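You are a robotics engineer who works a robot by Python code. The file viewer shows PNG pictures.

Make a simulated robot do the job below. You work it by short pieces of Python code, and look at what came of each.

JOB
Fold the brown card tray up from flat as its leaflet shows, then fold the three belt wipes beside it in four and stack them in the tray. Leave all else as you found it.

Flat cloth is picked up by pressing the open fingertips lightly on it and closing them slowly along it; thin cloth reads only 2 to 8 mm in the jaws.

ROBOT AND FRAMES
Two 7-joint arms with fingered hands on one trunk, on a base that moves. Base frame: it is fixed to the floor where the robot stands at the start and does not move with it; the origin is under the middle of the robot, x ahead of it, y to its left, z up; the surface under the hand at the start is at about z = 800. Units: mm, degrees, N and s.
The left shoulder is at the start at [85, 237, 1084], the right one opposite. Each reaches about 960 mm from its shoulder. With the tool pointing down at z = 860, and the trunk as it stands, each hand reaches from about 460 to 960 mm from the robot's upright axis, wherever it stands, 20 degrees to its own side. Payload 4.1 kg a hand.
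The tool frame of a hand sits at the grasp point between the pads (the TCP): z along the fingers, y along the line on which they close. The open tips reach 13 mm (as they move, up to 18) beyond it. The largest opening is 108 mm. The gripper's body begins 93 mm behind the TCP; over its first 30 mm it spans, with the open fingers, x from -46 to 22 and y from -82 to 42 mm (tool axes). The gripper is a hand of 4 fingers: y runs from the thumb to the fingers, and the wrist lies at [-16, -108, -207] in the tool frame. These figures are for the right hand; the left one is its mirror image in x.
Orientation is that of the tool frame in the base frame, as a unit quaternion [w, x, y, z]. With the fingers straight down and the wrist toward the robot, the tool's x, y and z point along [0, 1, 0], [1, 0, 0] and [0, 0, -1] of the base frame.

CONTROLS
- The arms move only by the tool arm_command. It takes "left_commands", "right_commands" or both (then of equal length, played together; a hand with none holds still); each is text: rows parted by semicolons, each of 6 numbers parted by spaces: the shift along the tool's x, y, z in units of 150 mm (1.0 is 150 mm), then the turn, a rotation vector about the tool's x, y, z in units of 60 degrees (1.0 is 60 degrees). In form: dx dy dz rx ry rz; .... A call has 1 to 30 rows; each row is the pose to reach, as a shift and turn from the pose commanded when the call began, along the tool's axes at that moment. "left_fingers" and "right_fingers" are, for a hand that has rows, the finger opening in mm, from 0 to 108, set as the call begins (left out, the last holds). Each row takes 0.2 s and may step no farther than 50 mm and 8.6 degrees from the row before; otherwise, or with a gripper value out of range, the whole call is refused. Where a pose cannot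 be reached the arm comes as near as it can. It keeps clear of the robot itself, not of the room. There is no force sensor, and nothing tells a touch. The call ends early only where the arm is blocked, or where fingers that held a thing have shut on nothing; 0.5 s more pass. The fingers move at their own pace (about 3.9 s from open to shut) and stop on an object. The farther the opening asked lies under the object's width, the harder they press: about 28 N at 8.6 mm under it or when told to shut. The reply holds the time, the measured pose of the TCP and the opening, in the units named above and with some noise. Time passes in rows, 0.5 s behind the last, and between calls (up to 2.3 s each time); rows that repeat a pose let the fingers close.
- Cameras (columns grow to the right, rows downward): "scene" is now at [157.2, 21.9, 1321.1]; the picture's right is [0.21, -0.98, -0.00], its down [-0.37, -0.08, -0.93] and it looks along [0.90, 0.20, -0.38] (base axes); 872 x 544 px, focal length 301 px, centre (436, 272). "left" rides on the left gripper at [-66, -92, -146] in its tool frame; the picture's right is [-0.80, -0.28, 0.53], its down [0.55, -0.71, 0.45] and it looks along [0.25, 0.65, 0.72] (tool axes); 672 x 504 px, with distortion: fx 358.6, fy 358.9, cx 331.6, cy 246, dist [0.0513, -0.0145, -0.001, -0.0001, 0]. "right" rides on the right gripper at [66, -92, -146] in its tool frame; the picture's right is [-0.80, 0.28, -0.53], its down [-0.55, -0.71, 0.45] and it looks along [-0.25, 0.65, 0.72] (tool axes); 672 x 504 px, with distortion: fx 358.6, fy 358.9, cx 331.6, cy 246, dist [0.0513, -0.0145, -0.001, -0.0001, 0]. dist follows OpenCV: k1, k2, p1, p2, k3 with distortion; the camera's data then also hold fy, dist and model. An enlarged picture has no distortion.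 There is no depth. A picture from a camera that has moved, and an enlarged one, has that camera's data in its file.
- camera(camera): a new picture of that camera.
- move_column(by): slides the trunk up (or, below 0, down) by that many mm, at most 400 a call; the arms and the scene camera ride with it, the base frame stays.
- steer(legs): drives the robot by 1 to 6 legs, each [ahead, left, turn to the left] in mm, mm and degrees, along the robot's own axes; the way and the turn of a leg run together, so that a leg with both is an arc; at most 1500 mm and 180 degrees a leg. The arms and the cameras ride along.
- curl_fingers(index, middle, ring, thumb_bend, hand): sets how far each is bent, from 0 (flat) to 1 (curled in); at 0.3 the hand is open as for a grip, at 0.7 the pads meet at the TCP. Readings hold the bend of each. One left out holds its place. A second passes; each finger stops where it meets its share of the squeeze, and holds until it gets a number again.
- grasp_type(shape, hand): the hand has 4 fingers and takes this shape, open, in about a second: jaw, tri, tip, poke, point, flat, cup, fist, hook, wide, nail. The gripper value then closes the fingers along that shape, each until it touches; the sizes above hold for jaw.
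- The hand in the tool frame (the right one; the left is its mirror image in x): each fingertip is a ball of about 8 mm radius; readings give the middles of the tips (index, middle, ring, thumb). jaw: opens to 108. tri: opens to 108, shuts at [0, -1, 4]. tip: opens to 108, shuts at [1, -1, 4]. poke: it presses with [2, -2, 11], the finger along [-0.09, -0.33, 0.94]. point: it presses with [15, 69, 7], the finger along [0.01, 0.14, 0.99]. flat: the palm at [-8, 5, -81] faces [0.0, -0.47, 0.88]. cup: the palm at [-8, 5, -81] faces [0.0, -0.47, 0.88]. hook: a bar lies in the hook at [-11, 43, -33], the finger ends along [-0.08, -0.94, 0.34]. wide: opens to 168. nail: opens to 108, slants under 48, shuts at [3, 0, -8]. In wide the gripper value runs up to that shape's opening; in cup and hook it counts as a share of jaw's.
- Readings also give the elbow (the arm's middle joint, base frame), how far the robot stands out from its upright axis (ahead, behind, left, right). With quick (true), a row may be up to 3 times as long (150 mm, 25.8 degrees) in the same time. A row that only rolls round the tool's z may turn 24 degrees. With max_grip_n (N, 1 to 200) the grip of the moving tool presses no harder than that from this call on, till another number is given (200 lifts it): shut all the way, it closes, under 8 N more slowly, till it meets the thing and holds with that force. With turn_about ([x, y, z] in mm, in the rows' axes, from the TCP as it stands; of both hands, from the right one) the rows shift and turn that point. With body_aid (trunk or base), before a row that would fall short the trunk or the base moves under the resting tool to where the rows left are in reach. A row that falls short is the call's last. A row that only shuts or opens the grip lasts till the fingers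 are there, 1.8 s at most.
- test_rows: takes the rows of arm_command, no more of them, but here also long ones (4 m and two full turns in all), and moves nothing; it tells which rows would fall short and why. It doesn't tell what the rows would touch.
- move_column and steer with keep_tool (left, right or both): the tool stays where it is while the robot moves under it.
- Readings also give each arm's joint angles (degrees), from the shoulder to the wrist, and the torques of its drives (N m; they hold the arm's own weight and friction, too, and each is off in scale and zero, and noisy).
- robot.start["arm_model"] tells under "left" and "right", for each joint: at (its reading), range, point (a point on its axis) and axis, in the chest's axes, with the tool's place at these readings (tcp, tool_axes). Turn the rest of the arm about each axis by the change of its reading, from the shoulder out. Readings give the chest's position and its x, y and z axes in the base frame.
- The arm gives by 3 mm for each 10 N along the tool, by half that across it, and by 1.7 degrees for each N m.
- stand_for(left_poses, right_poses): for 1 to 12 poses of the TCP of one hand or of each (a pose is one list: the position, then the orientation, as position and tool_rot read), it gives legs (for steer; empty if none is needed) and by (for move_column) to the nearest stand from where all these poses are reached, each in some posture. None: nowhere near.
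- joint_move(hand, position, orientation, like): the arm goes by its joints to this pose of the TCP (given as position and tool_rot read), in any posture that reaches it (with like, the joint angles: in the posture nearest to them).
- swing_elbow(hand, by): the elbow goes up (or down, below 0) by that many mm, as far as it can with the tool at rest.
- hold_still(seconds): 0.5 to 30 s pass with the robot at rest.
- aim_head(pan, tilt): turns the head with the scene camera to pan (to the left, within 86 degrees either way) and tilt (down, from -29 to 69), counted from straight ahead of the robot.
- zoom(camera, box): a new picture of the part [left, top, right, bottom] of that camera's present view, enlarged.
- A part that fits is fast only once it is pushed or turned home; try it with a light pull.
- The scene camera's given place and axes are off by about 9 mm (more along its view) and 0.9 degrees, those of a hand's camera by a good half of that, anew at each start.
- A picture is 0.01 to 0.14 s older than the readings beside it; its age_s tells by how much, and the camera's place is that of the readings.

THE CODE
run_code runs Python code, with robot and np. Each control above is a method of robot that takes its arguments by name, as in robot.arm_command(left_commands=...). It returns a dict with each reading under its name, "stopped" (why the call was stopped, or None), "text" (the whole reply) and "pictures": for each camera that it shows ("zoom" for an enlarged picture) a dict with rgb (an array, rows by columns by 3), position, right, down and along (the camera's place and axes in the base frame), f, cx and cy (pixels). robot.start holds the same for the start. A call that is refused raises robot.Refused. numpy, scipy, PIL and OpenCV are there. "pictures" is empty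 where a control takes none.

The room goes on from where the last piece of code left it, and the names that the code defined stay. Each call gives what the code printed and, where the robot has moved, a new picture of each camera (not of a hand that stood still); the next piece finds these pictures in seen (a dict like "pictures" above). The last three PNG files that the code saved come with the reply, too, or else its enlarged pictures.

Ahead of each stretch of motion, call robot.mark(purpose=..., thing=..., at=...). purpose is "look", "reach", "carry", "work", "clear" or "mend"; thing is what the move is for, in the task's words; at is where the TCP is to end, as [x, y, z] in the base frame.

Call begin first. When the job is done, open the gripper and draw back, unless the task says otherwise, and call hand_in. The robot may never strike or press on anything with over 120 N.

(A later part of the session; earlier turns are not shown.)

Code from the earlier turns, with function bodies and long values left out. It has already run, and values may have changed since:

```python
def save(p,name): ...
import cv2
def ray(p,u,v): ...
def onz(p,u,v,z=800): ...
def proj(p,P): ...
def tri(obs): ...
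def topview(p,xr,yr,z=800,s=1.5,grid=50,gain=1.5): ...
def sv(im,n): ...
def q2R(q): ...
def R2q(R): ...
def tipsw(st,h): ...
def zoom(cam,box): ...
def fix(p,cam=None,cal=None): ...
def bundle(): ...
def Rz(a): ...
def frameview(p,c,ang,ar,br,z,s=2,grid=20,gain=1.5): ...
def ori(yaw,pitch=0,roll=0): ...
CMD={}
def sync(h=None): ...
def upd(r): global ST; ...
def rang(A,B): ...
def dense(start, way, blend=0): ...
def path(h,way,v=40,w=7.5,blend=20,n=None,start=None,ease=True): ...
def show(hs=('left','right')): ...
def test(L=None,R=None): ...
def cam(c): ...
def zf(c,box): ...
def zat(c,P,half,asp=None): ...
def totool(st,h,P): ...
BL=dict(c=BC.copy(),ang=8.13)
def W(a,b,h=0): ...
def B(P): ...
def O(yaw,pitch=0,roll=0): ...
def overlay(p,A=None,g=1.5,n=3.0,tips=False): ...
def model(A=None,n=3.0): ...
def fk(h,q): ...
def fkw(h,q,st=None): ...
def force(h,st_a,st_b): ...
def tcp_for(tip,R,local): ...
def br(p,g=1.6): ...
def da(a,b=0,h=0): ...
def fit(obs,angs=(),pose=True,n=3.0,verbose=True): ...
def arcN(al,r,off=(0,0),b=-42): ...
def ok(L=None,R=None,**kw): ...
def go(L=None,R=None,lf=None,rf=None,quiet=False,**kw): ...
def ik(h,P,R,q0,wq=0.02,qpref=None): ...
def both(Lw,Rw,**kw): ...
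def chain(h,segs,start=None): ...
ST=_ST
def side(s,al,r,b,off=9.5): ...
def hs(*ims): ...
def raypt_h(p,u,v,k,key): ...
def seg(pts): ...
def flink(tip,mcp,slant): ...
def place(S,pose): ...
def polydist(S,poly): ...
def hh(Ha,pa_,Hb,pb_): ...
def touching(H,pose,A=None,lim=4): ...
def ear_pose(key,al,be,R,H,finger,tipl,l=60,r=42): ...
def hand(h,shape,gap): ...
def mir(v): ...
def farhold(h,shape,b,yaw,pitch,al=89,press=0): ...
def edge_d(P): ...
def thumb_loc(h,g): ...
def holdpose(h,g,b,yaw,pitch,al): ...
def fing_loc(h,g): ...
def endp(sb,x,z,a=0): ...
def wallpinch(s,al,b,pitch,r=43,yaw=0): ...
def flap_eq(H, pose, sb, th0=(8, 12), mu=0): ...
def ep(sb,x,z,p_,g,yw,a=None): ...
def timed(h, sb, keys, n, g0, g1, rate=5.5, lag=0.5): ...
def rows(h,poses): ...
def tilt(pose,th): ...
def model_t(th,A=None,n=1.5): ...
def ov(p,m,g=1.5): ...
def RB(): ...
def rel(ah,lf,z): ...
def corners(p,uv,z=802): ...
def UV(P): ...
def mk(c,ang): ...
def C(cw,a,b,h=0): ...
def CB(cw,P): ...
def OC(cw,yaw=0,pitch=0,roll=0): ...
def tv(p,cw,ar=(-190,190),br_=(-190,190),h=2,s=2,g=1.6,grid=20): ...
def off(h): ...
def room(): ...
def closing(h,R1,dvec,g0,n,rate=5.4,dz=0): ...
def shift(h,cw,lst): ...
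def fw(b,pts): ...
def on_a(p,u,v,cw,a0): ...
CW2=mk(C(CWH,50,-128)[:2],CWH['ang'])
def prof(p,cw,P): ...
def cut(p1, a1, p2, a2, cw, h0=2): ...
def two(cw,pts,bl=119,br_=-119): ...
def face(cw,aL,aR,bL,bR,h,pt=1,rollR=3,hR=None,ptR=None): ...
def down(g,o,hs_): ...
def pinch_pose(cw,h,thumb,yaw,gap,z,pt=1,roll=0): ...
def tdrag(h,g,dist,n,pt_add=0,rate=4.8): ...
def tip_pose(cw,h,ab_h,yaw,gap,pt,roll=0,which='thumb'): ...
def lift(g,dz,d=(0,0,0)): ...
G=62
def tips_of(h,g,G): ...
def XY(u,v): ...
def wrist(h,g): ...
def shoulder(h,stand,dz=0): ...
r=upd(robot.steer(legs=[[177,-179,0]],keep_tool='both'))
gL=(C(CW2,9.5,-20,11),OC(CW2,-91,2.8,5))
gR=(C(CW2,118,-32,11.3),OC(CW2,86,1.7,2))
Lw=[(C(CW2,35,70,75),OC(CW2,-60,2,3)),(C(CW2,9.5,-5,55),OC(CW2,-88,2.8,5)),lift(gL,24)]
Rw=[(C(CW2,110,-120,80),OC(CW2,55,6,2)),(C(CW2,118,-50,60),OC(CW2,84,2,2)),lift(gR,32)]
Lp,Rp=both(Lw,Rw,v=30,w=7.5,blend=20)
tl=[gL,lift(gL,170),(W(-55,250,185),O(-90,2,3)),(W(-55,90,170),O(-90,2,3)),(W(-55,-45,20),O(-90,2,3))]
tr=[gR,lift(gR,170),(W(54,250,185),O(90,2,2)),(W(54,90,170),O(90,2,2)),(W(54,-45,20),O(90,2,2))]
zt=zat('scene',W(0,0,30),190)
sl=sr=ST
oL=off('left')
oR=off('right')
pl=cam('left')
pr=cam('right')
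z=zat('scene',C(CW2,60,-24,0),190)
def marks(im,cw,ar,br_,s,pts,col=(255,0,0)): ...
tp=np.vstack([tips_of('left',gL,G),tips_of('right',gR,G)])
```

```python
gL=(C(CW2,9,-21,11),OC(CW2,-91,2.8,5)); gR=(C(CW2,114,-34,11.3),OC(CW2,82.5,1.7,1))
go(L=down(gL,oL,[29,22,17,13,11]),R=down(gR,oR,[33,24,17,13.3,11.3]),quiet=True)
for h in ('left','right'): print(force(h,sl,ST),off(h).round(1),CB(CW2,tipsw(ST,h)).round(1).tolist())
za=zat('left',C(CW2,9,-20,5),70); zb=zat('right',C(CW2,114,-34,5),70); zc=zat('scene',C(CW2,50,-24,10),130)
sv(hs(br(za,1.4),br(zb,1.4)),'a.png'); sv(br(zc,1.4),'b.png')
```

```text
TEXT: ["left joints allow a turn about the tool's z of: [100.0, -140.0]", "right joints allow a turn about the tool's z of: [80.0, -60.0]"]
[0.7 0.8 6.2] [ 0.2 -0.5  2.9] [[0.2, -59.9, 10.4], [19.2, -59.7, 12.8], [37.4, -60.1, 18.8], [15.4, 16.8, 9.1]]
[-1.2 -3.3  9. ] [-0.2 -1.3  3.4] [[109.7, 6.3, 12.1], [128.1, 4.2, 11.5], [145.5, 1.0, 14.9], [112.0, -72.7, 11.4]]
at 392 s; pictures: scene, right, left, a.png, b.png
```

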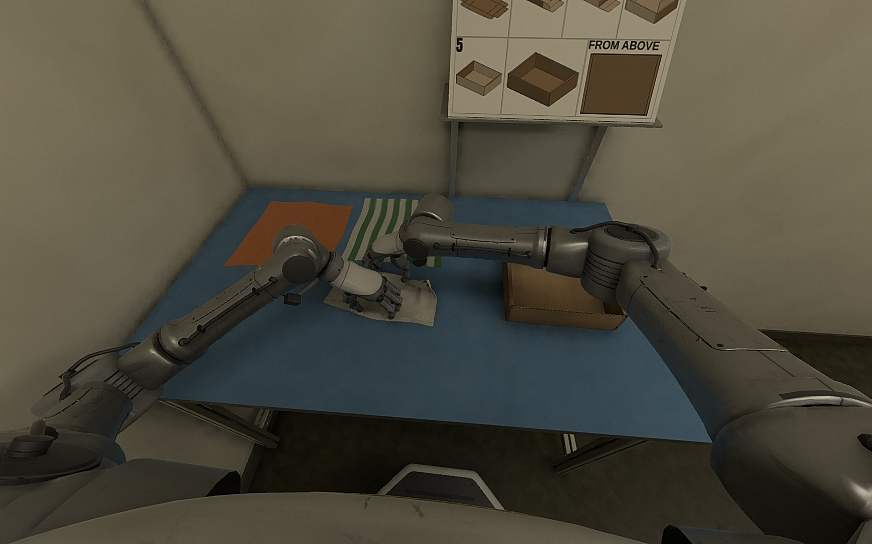

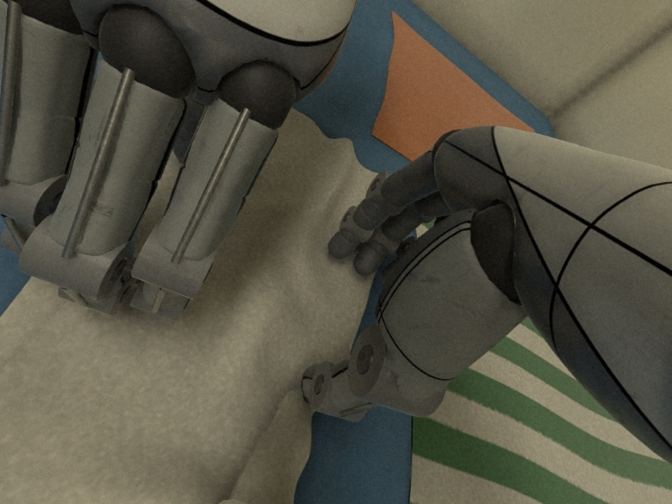

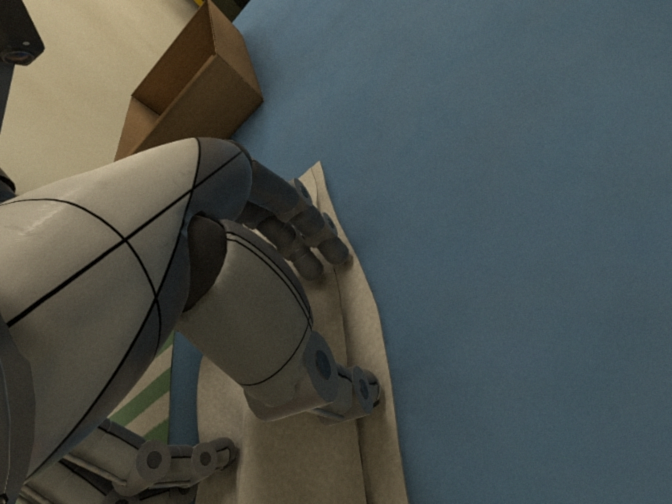

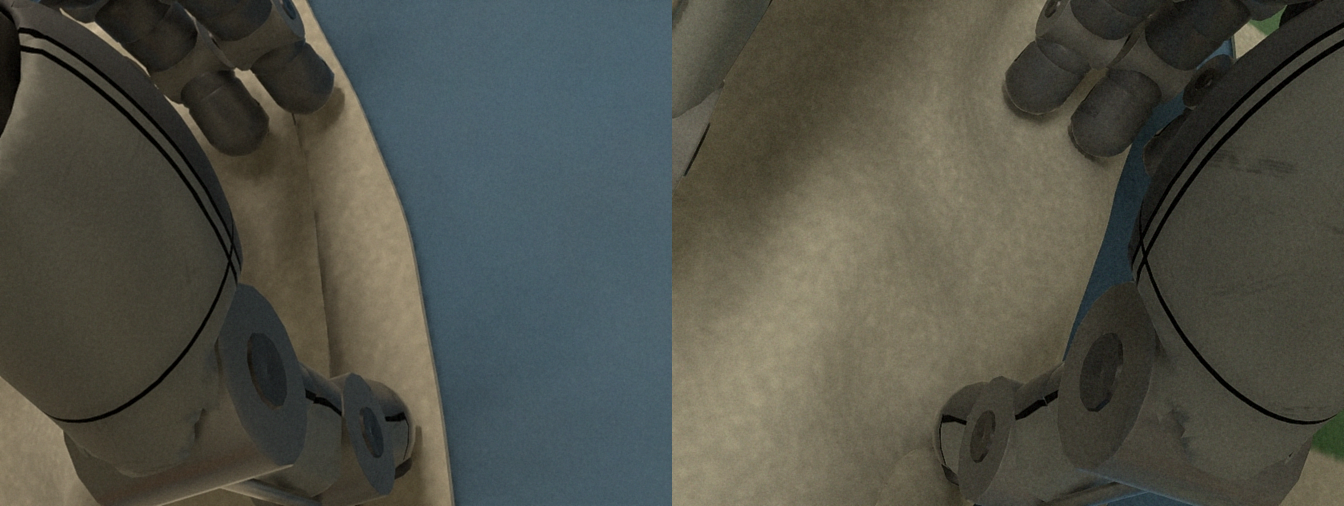

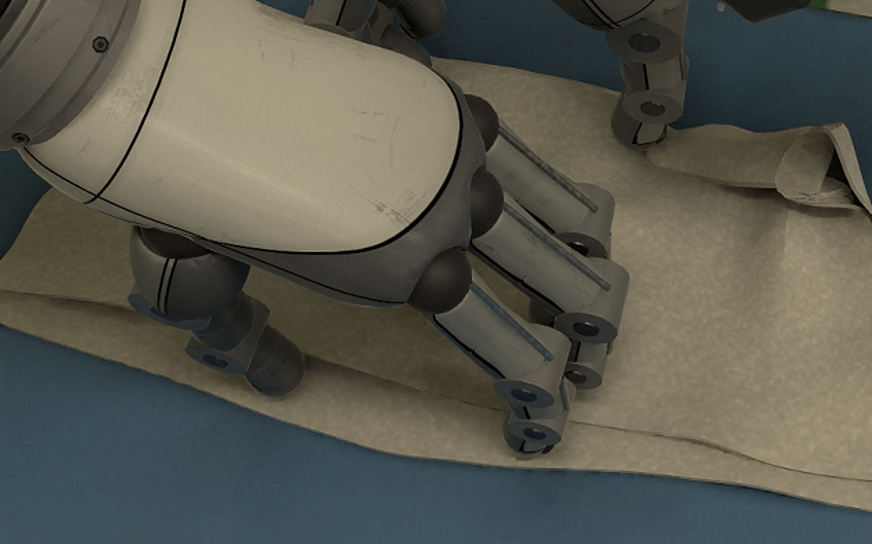

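```python
robot.mark(purpose='reach',thing='white belt wipe',at=CMD['right'][0].round().tolist())
yl=CMD['left'][1][:,1]*[1,1,0]; yr=CMD['right'][1][:,1]*[1,1,0]
go(L=closing('left',OC(CW2,-91,2.2,5),yl*4,G,14,rate=4.8,dz=-0.6),R=closing('right',CMD['right'][1],yr*3,G,14,rate=4.8),lf=0,rf=0)
za=zat('left',C(CW2,9,-20,15),70); zb=zat('right',C(CW2,114,-34,15),70); zc=zat('scene',C(CW2,50,-24,10),150)
sv(hs(br(za,1.4),br(zb,1.4)),'a.png'); sv(br(zc,1.4),'b.png')
```

```text
TEXT: ["left joints allow a turn about the tool's z of: [90.0, -140.0]", "right joints allow a turn about the tool's z of: [70.0, -50.0]"]
left pos [528.  284.1 814.8] err [0.7 2.8 4.5] aerr 0.8 gap 14.5 q [19.8, 47.1, -29.8, 123.0, 73.8, -73.4, -40.7] elb [206.0, 552.0, 967.0]
   tips [[-8.0, 28.3, 4.4], [10.1, 0.1, 4.3], [28.3, -0.1, 1.5], [2.6, -28.4, 5.1]] tq [9.99, 4.91, 2.36, 5.45, 1.19, 1.07, 0.12]
right pos [631.  292.1 812.5] err [-0.3 -1.2  1.1] aerr 0.4 gap 0.0 q [68.3, 16.5, -78.3, 82.6, 74.2, -42.7, -5.6] elb [547.0, -145.0, 1083.0]
   tips [[8.4, -4.8, 2.3], [-9.8, -8.2, -1.1], [-27.9, 0.1, -0.4], [1.2, -10.6, 0.0]] tq [20.94, 4.02, 9.94, 2.25, -1.54, 0.45, 0.16]
at 396 s; pictures: scene, right, left, a.png, b.png
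```

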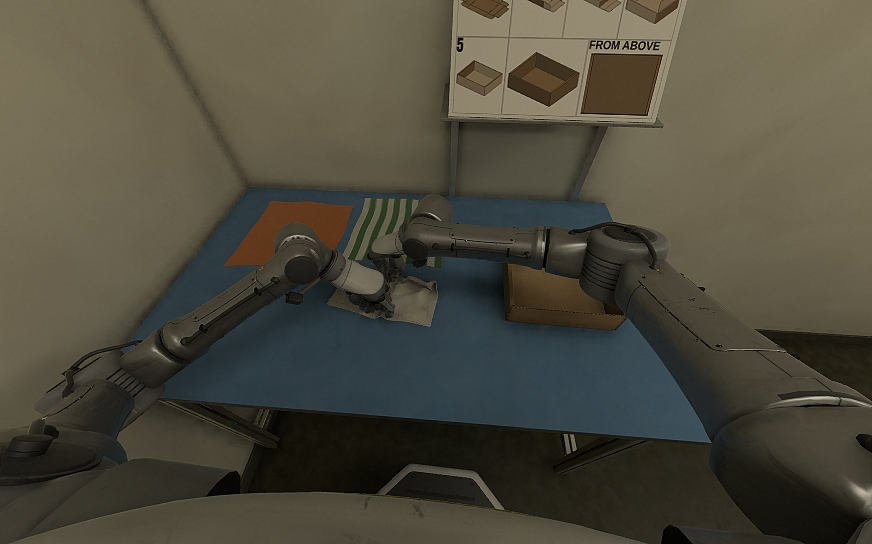

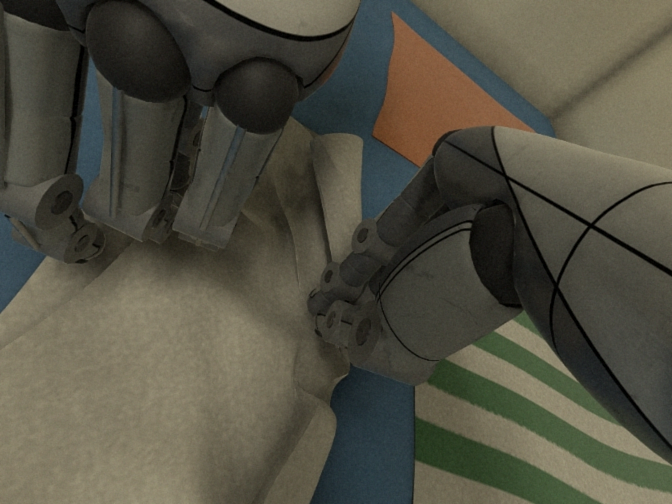

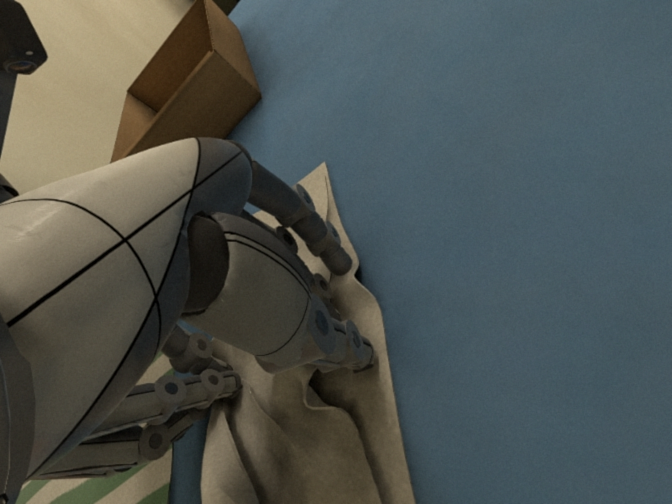

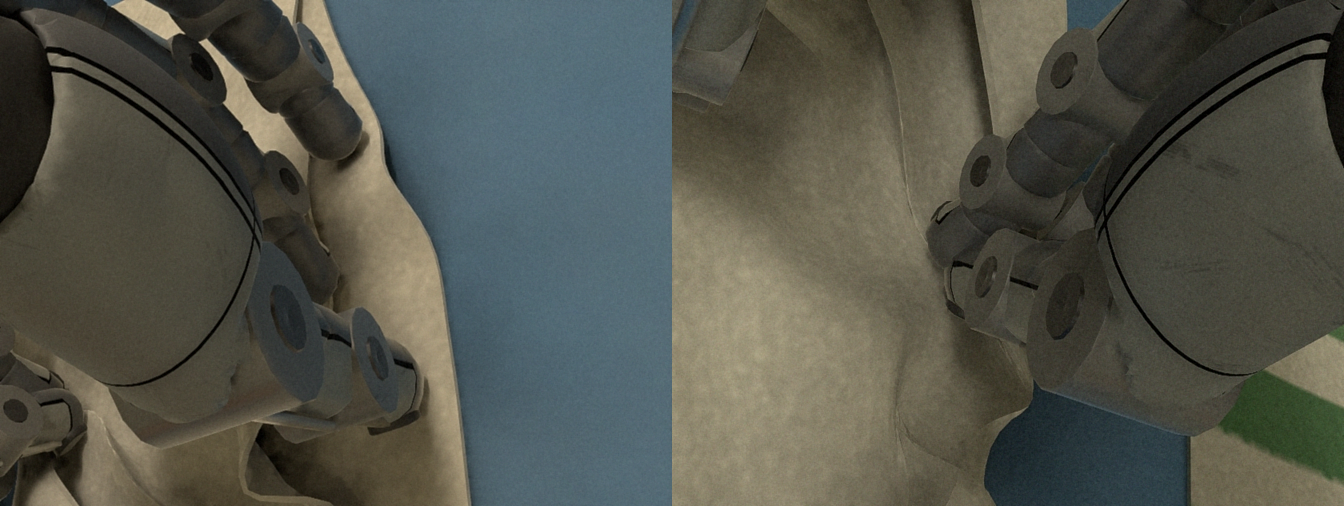

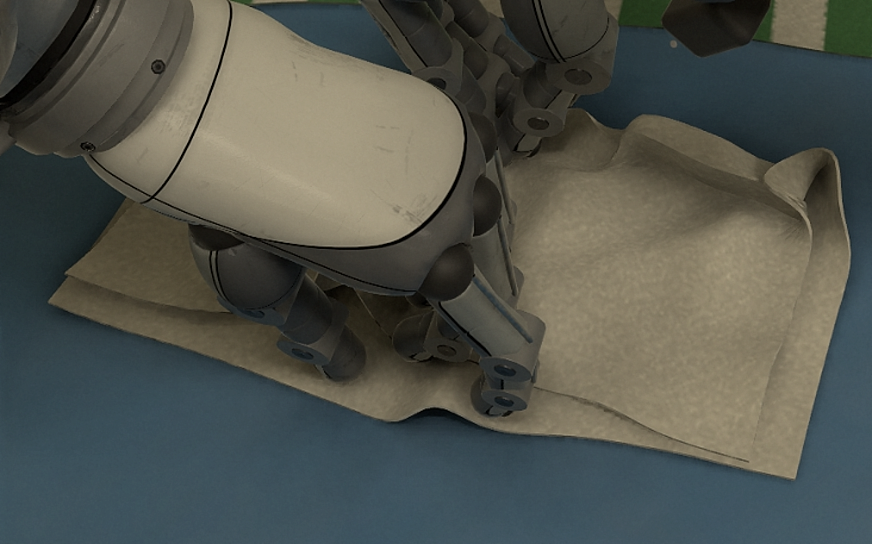

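```python
for h in ('left','right'): print(force(h,sl,ST),off(h).round(1),CB(CW2,tipsw(ST,h)).round(1).tolist())
r=robot.camera(camera='left'); print(r['text'][:600])
z=zat('scene',C(CW2,60,-24,0),190); sv(tv(z,CW2,(-50,180),(-200,150),h=3,s=3,g=1.4),'a.png')
```

```text
[-0.4  8.9 11.3] [0.7 2.8 4.5] [[2.7, -50.7, 10.4], [21.0, -22.6, 11.5], [38.9, -22.5, 15.9], [14.0, 5.9, 9.2]]
[-1.1 -1.5  2.9] [-0.3 -1.2  1.1] [[104.6, -34.4, 10.2], [122.3, -40.1, 13.2], [141.3, -34.1, 12.5], [111.1, -41.1, 12.2]]
taken
at 397 s; pictures: a.png
```

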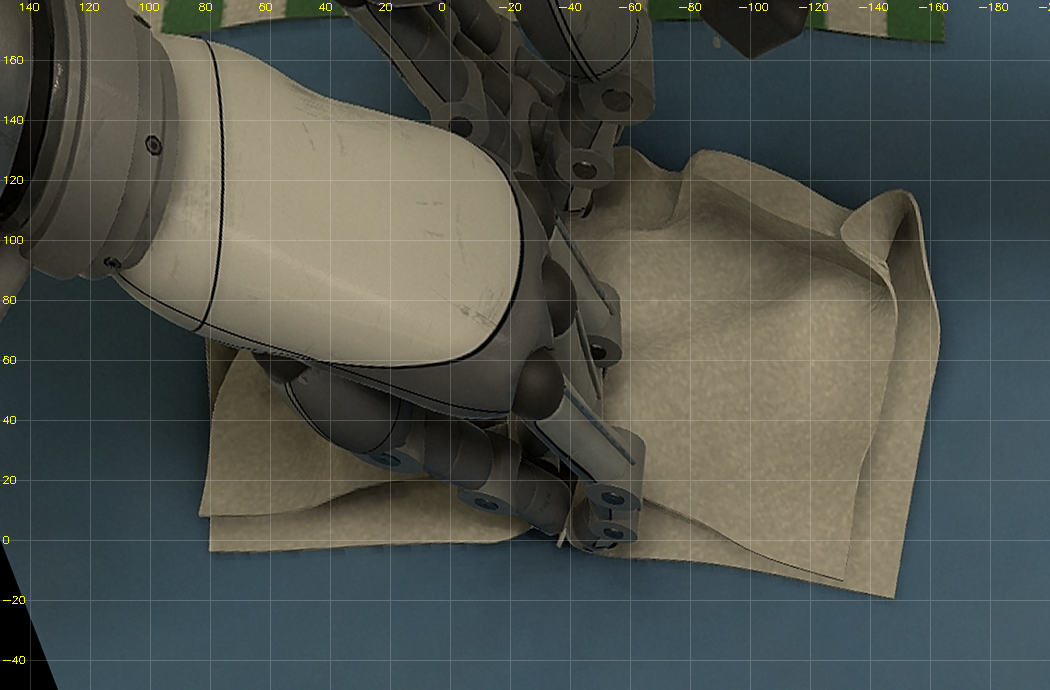

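```python
upd(robot.hold_still(seconds=0.5)); show()
for h in ('left','right'): print(force(h,sl,ST),off(h).round(1),CB(CW2,tipsw(ST,h)).round(1).tolist())
za=zat('left',C(CW2,9,-30,15),60); zb=zat('right',C(CW2,90,-34,15),110); zc=zat('scene',C(CW2,10,-30,10),70)
sv(hs(br(za,1.5),br(zb,1.5)),'a.png'); sv(br(zc,1.6),'b.png')
```

```text
left pos [528.  280.7 811.8] err [ 0.7 -0.6  1.5] aerr 0.3 gap 2.1 q [19.4, 46.9, -29.6, 122.6, 74.5, -72.7, -41.4] elb [204.0, 551.0, 965.0]
   tips [[-9.1, 22.8, 2.6], [11.1, -10.5, -0.9], [28.2, 7.7, 1.0], [-4.4, 8.6, -2.6]] tq [10.88, 9.87, 6.32, 5.27, -0.29, -0.12, 0.04]
right pos [631.4 291.6 812.6] err [ 0.1 -1.7  1.2] aerr 0.2 gap 0.0 q [68.4, 16.5, -78.3, 82.7, 74.2, -42.8, -5.5] elb [547.0, -145.0, 1083.0]
   tips [[7.9, -2.1, 2.6], [-11.2, -8.9, -1.0], [-27.9, 0.1, -0.4], [0.8, -9.0, 1.2]] tq [21.29, 3.42, 10.04, 2.19, -1.45, 0.5, 0.21]
[ 2.4 -1.9  2.8] [ 0.7 -0.6  1.5] [[0.9, -48.5, 9.4], [21.2, -15.3, 13.2], [38.1, -33.7, 13.6], [5.3, -34.1, 14.4]]
[-0.8 -1.8  2.9] [ 0.1 -1.7  1.2] [[105.7, -32.3, 10.1], [123.9, -41.6, 13.1], [141.6, -34.7, 12.5], [111.9, -40.1, 11.1]]
at 398 s; pictures: scene, left, a.png, b.png
```

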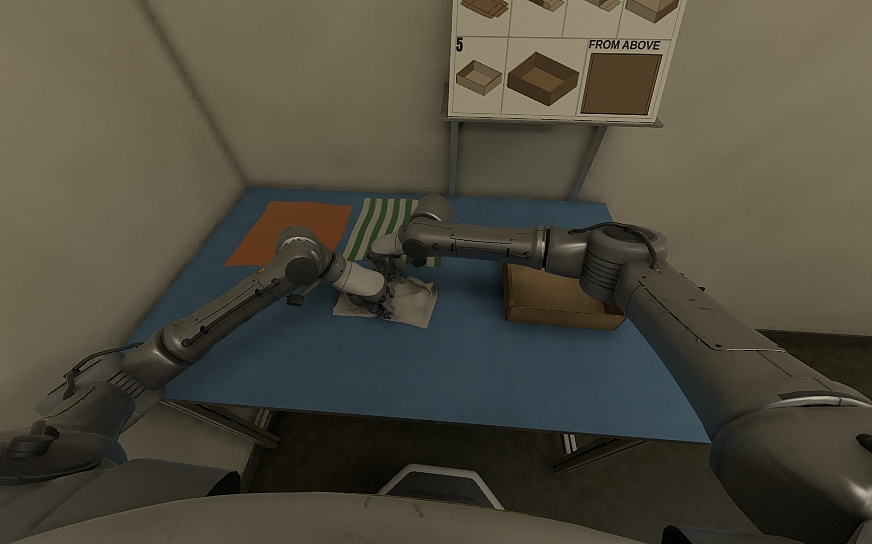

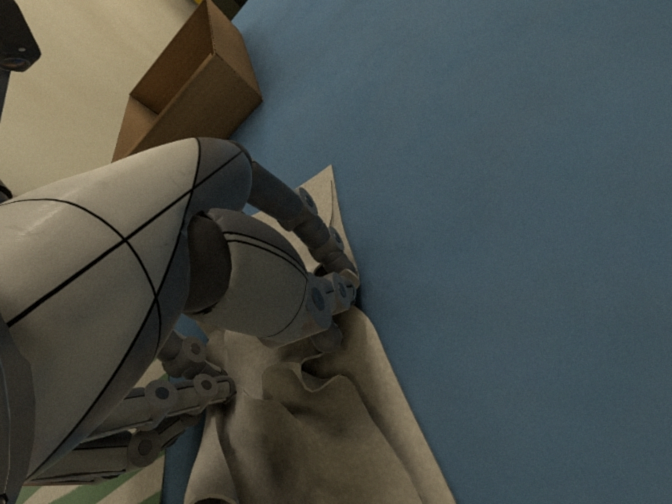

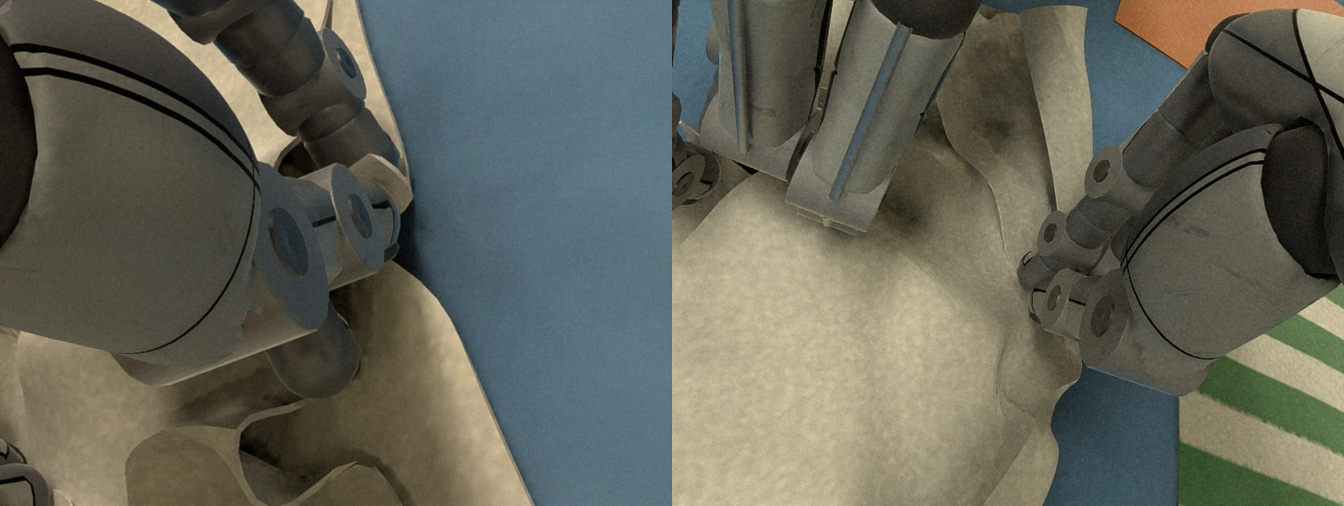

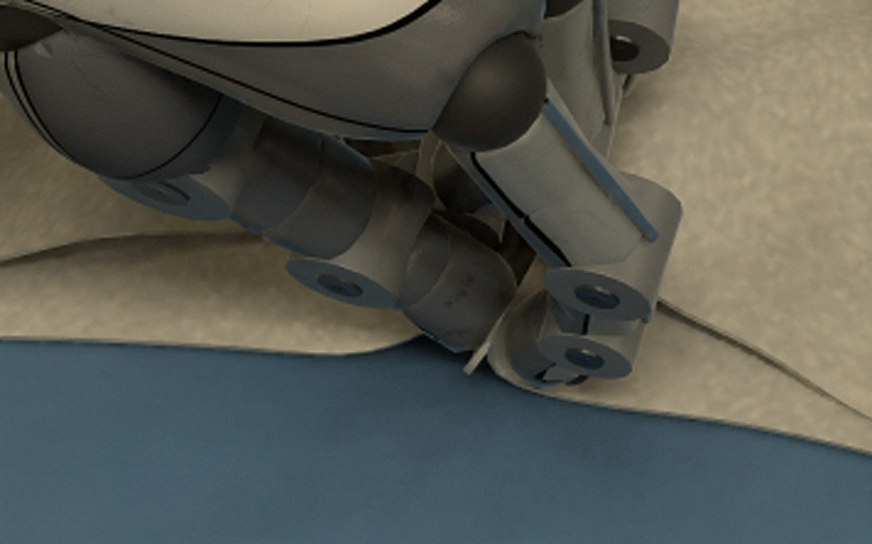

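```python
robot.mark(purpose='mend',thing='white belt wipe',at=(CMD['right'][0]+[0,0,38]).round().tolist())
go(R=shift('right',CW2,[(0,0,5),(0,-1,12),(0,-3,20),(0,-6,27),(0,-9,32),(0,-12,35),(0,-14,37),(0,-16,38),(0,-17,38),(0,-18,38),(0,-18,38)]),rf=66)
sr=ST; oR=off('right')
pl=cam('left'); pr=cam('right'); z=zat('scene',C(CW2,60,-24,0),190)
sv(hs(*[tv(p,CW2,(-40,180),(-170,120),h=5,s=2.4,g=1.4) for p in (pl,pr)]),'b.png')
zb=zat('right',C(CW2,100,-34,10),110); zc=zat('scene',C(CW2,110,-60,10),100); sv(hs(br(zb,1.5),br(zc,1.5)),'a.png')
```

```text
TEXT: ["right joints allow a turn about the tool's z of: [90.0, -70.0]"]
right pos [633.7 274.  850.2] err [-0.5 -1.5  0.8] aerr 0.3 gap 66.0 q [69.9, 20.8, -76.3, 88.7, 74.9, -45.4, -3.2] elb [556.0, -168.0, 1102.0]
   tips [[9.3, 39.7, 4.3], [-10.0, 40.2, 5.1], [-27.8, 40.5, 0.1], [-3.8, -41.2, 4.3]] tq [22.91, 3.76, 11.21, 2.31, -1.49, 0.59, 0.21]
at 400 s; pictures: scene, right, b.png, a.png
```

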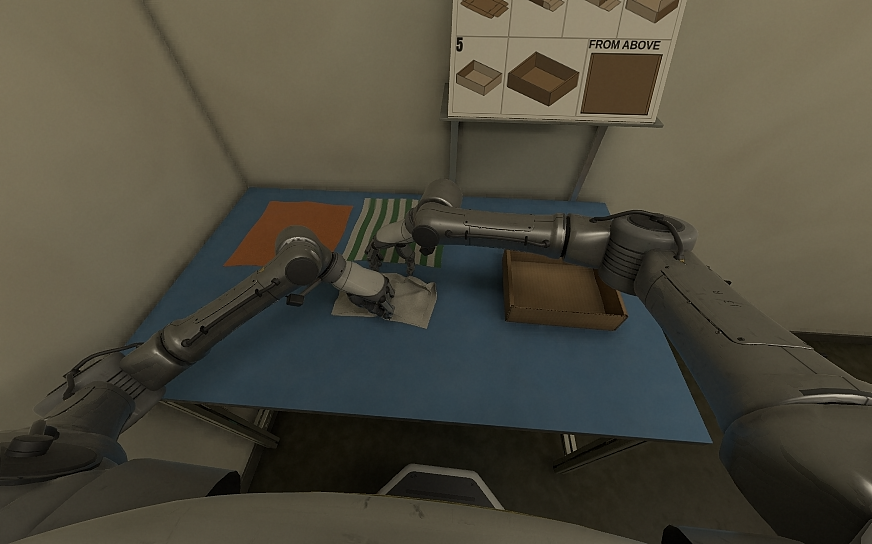

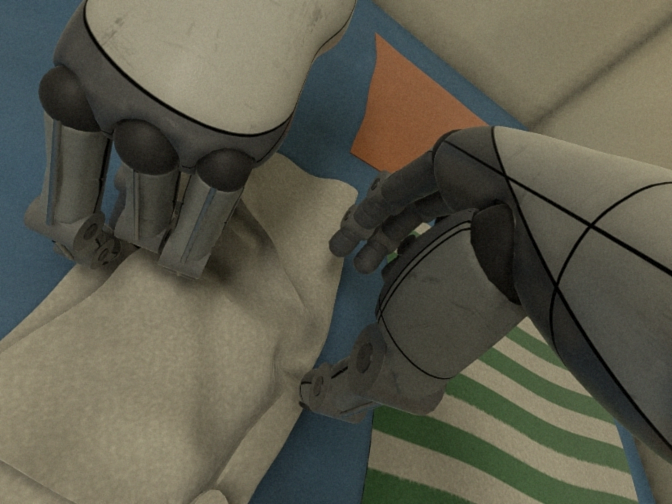

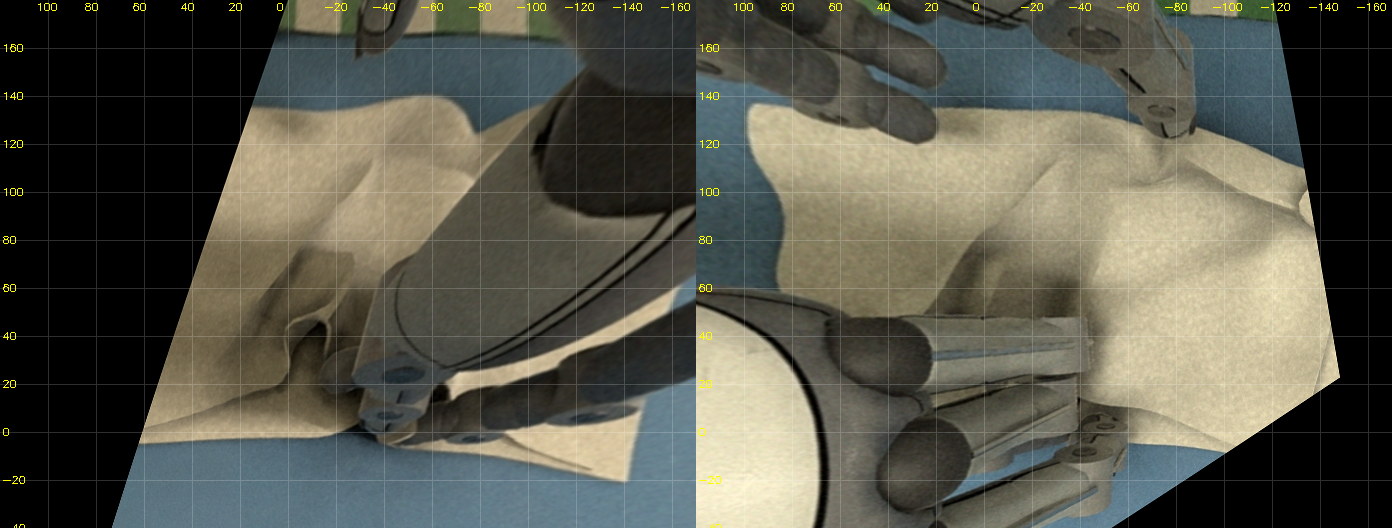

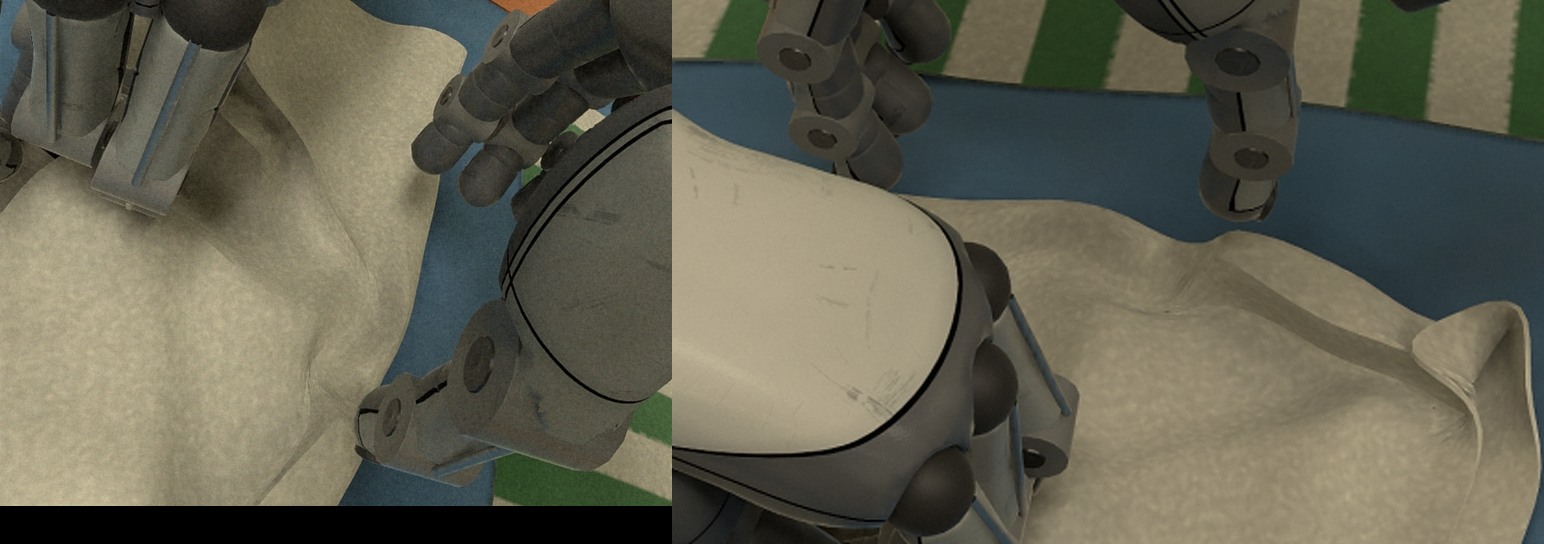

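```python
def tdrag2(h,cw,yaw,roll,g,dist,n,p0,p1,dz=-0.8,rate=4.8):
    P,R=CMD[h]; d=R[:,1]*[1,1,0]; d/=np.linalg.norm(d); out=[]
    for i in range(1,n+1):
        f=min(1,max(0,(i-0.3)*rate/g)); out.append((P+d*dist*f+[0,0,dz*f],OC(cw,yaw,p0+(p1-p0)*f**1.5,roll)))
    return out
gR=pinch_pose(CW2,'right',(117,-75),85,66,11.8,pt=1.5,roll=0)
print(CB(CW2,tips_of('right',gR,66)).round(1).tolist(),hh(hand('left','jaw',0),CMD['left'],hand('right','jaw',66),gR))
robot.mark(purpose='reach',thing='white belt wipe',at=gR[0].round().tolist())
go(R=path('right',[(gR[0]-oR+[0,0,26],gR[1]),(gR[0]-oR+[0,0,6],gR[1])],v=11,w=4,blend=8)+down(gR,oR,[13.5,11.8]),quiet=True)
print(force('right',sr,ST),off('right').round(1),CB(CW2,tipsw(ST,'right')).round(1).tolist())
zb=zat('right',C(CW2,115,-44,5),70); zc=zat('scene',C(CW2,110,-60,10),80); sv(hs(br(zb,1.5),br(zc,1.5)),'a.png')
```

```text
[[111.0, 7.2, 8.9], [129.9, 5.6, 8.9], [147.9, 3.9, 12.4], [117.0, -75.0, 8.2]] 49.14939264919094
TEXT: ["right joints allow a turn about the tool's z of: [80.0, -50.0]"]
[-1.2 -2.3  7.4] [ 0.4 -1.4  3.5] [[111.6, 6.3, 11.1], [130.9, 5.1, 10.4], [148.6, 3.7, 15.4], [117.5, -75.4, 9.2]]
at 402 s; pictures: scene, right, a.png
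```

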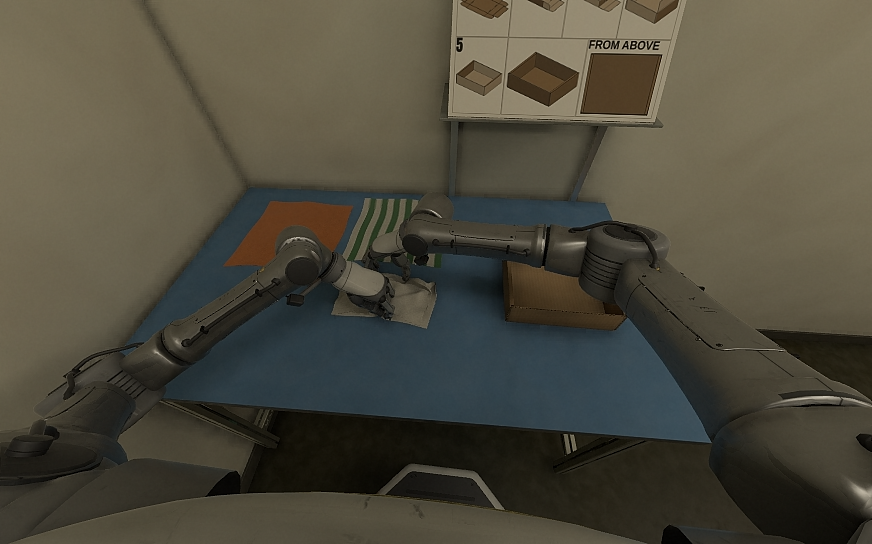

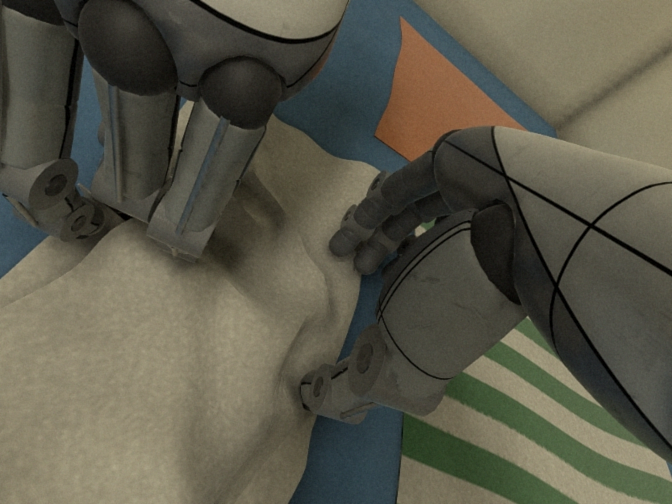

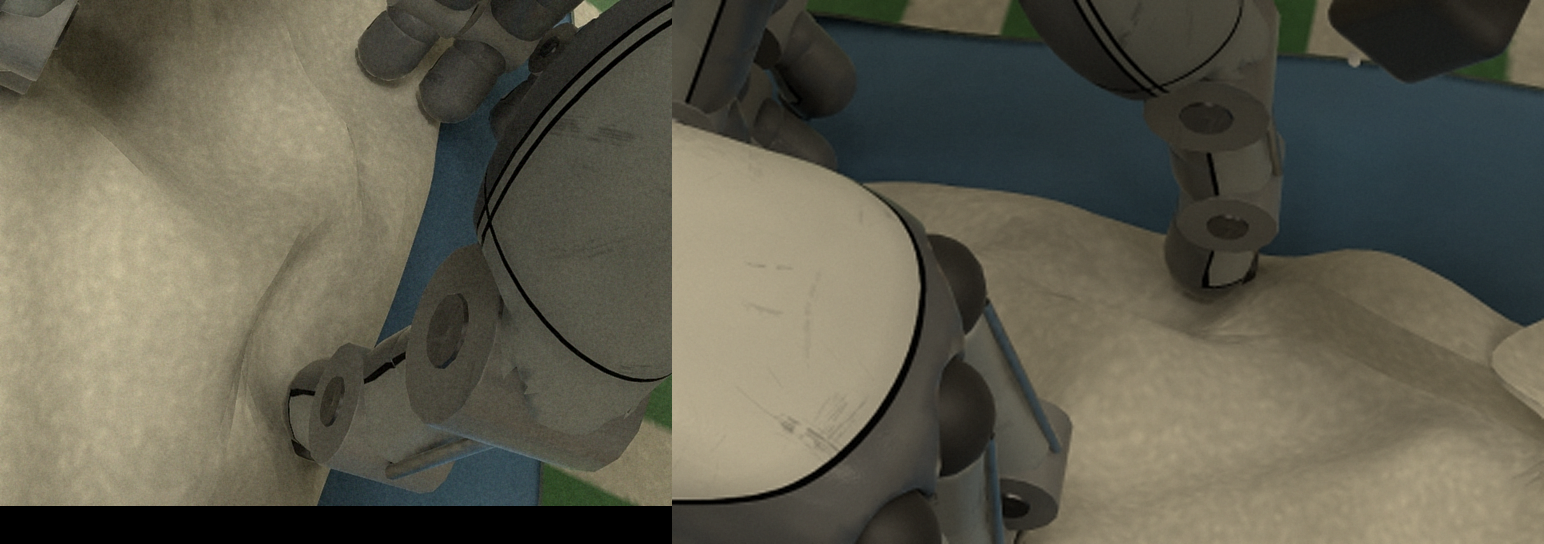

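```python
go(R=tdrag2('right',CW2,85,0,66,31,16,1.5,4.5),rf=0)
print(force('right',sr,ST),off('right').round(1),CB(CW2,tipsw(ST,'right')).round(1).tolist())
zb=zat('right',C(CW2,115,-14,10),70); zc=zat('scene',C(CW2,80,-40,10),140); za=zat('left',C(CW2,100,-14,10),90); sv(hs(br(zb,1.5),br(za,1.5)),'a.png'); sv(br(zc,1.5),'b.png')
```

```text
TEXT: ["right joints allow a turn about the tool's z of: [70.0, -50.0]"]
right pos [633.9 318.2 814.7] err [ 1.3 -3.4  4.5] aerr 0.5 gap 2.1 q [69.1, 13.0, -77.4, 77.6, 77.2, -41.1, -11.0] elb [542.0, -121.0, 1082.0]
   tips [[5.0, -11.2, -0.3], [-9.1, -3.0, 3.4], [-27.6, -0.1, 1.2], [-1.5, -26.0, 2.4]] tq [18.15, 0.84, 7.63, 2.62, -0.65, 0.78, 0.16]
[ 1.5 -7.3 11.1] [ 1.3 -3.4  4.5] [[114.6, -16.1, 14.2], [129.4, -9.0, 11.1], [148.0, -7.9, 13.5], [119.7, -31.2, 10.5]]
at 406 s; pictures: scene, right, a.png, b.png
```

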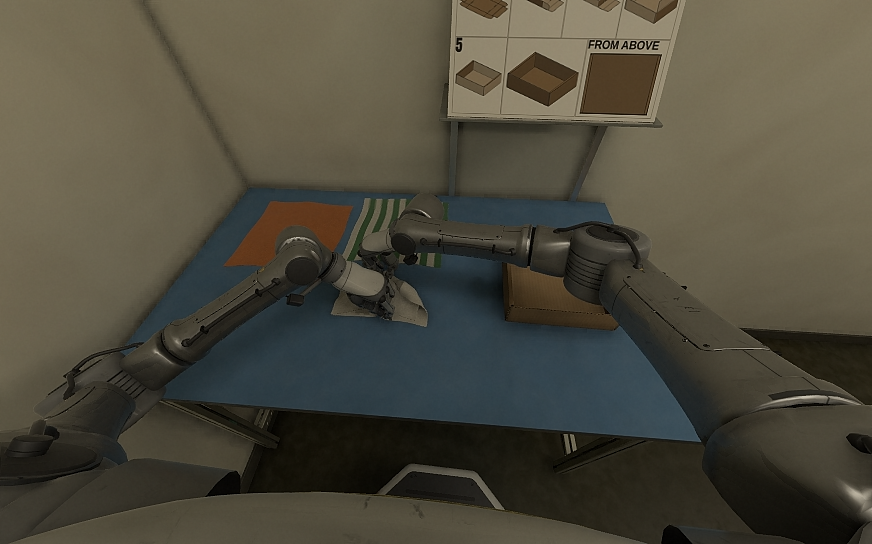

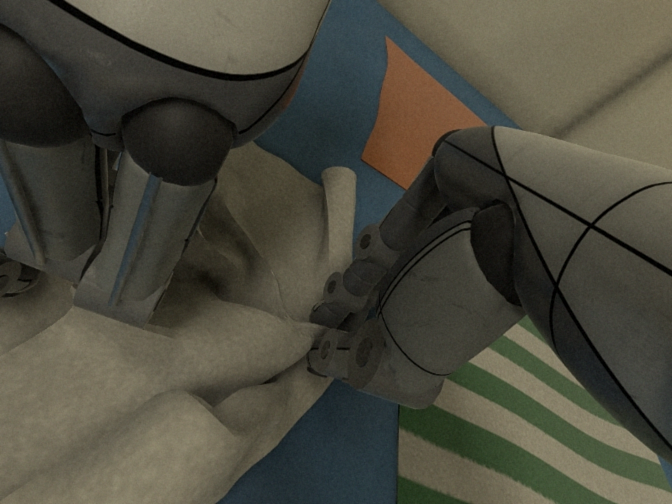

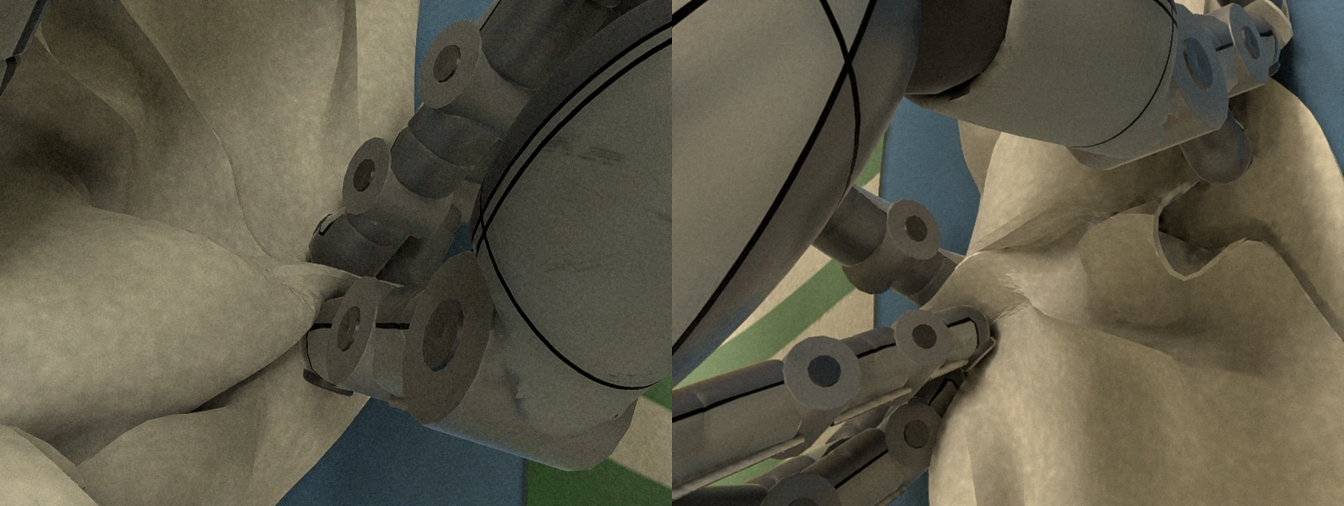

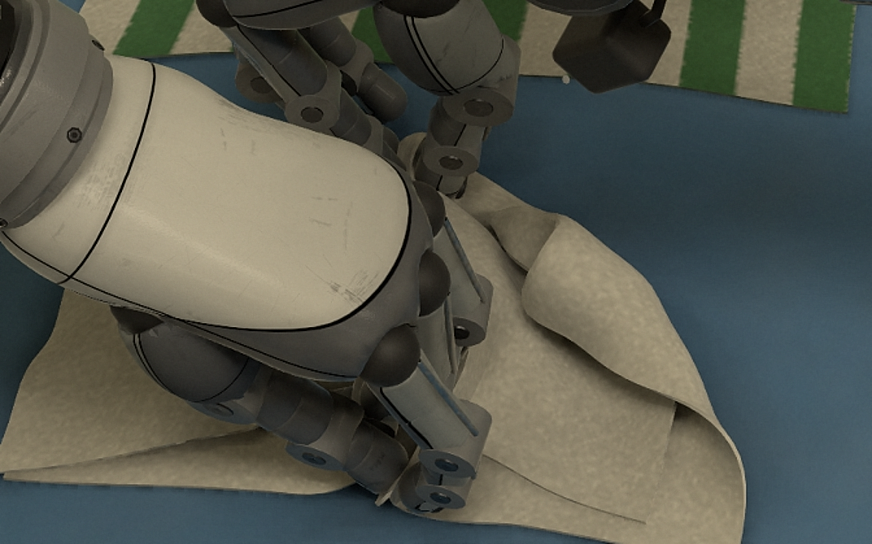

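```python
def pp(cw,abh,yaw,pt,roll,loc):
    R=OC(cw,yaw,pt,roll); return (C(cw,*abh)-R@np.array(loc,float),R)
locL=(-6.8,14,1); locR=(1.8,-17,1)
Lw=[pp(CW2,(2,-38,50),-91,1,4,locL),pp(CW2,(-2,-45,165),-90,0,3,locL)]
Rw=[pp(CW2,(120,-32,50),87,2,1,locR),pp(CW2,(120,-45,165),90,0,2,locR)]
Lp,Rp=both(Lw,Rw,v=16,w=4,blend=15)
print(len(Lp),min(hh(hand('left','jaw',10),a,hand('right','jaw',10),b) for a,b in zip(Lp,Rp)))
robot.mark(purpose='carry',thing='white belt wipe',at=Rw[-1][0].round().tolist())
go(L=Lp,R=Rp); room()
zc=zat('scene',C(CW2,60,-45,100),150); sv(br(zc,1.5),'b.png')
```

```text
11 44.999424453547476
TEXT: ["left joints allow a turn about the tool's z of: [80.0, -40.0]", "right joints allow a turn about the tool's z of: [70.0, -60.0]"]
left pos [524.3 274.7 967. ] err [0.7 0.1 0.6] aerr 0.1 gap 1.8 q [32.7, 52.2, -21.4, 132.3, 88.0, -84.5, -23.0] elb [264.0, 575.0, 1033.0]
   tips [[-8.9, 24.5, 3.0], [11.1, -10.5, -0.9], [28.2, 7.7, 1.0], [-4.6, 11.3, -3.1]] tq [14.27, 9.65, 7.68, 4.41, 0.46, 0.46, 0.17]
right pos [637.9 294.6 966.1] err [-0.8 -1.5  0.2] aerr 0.2 gap 1.2 q [81.1, 20.2, -69.5, 85.7, 91.5, -56.0, -12.4] elb [571.0, -139.0, 1178.0]
   tips [[7.3, -5.5, 1.6], [-9.5, -3.6, 1.7], [-27.6, -0.1, 1.2], [-0.6, -20.0, 0.3]] tq [23.56, 7.11, 11.46, 0.39, -2.41, 0.48, -0.15]
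elbows [[11.0, 999.0], [189.0, 243.0]] 1033.0 1178.0 stands out [670.0, 290.0, 600.0, 320.0]
at 409 s; pictures: scene, right, left, b.png
```

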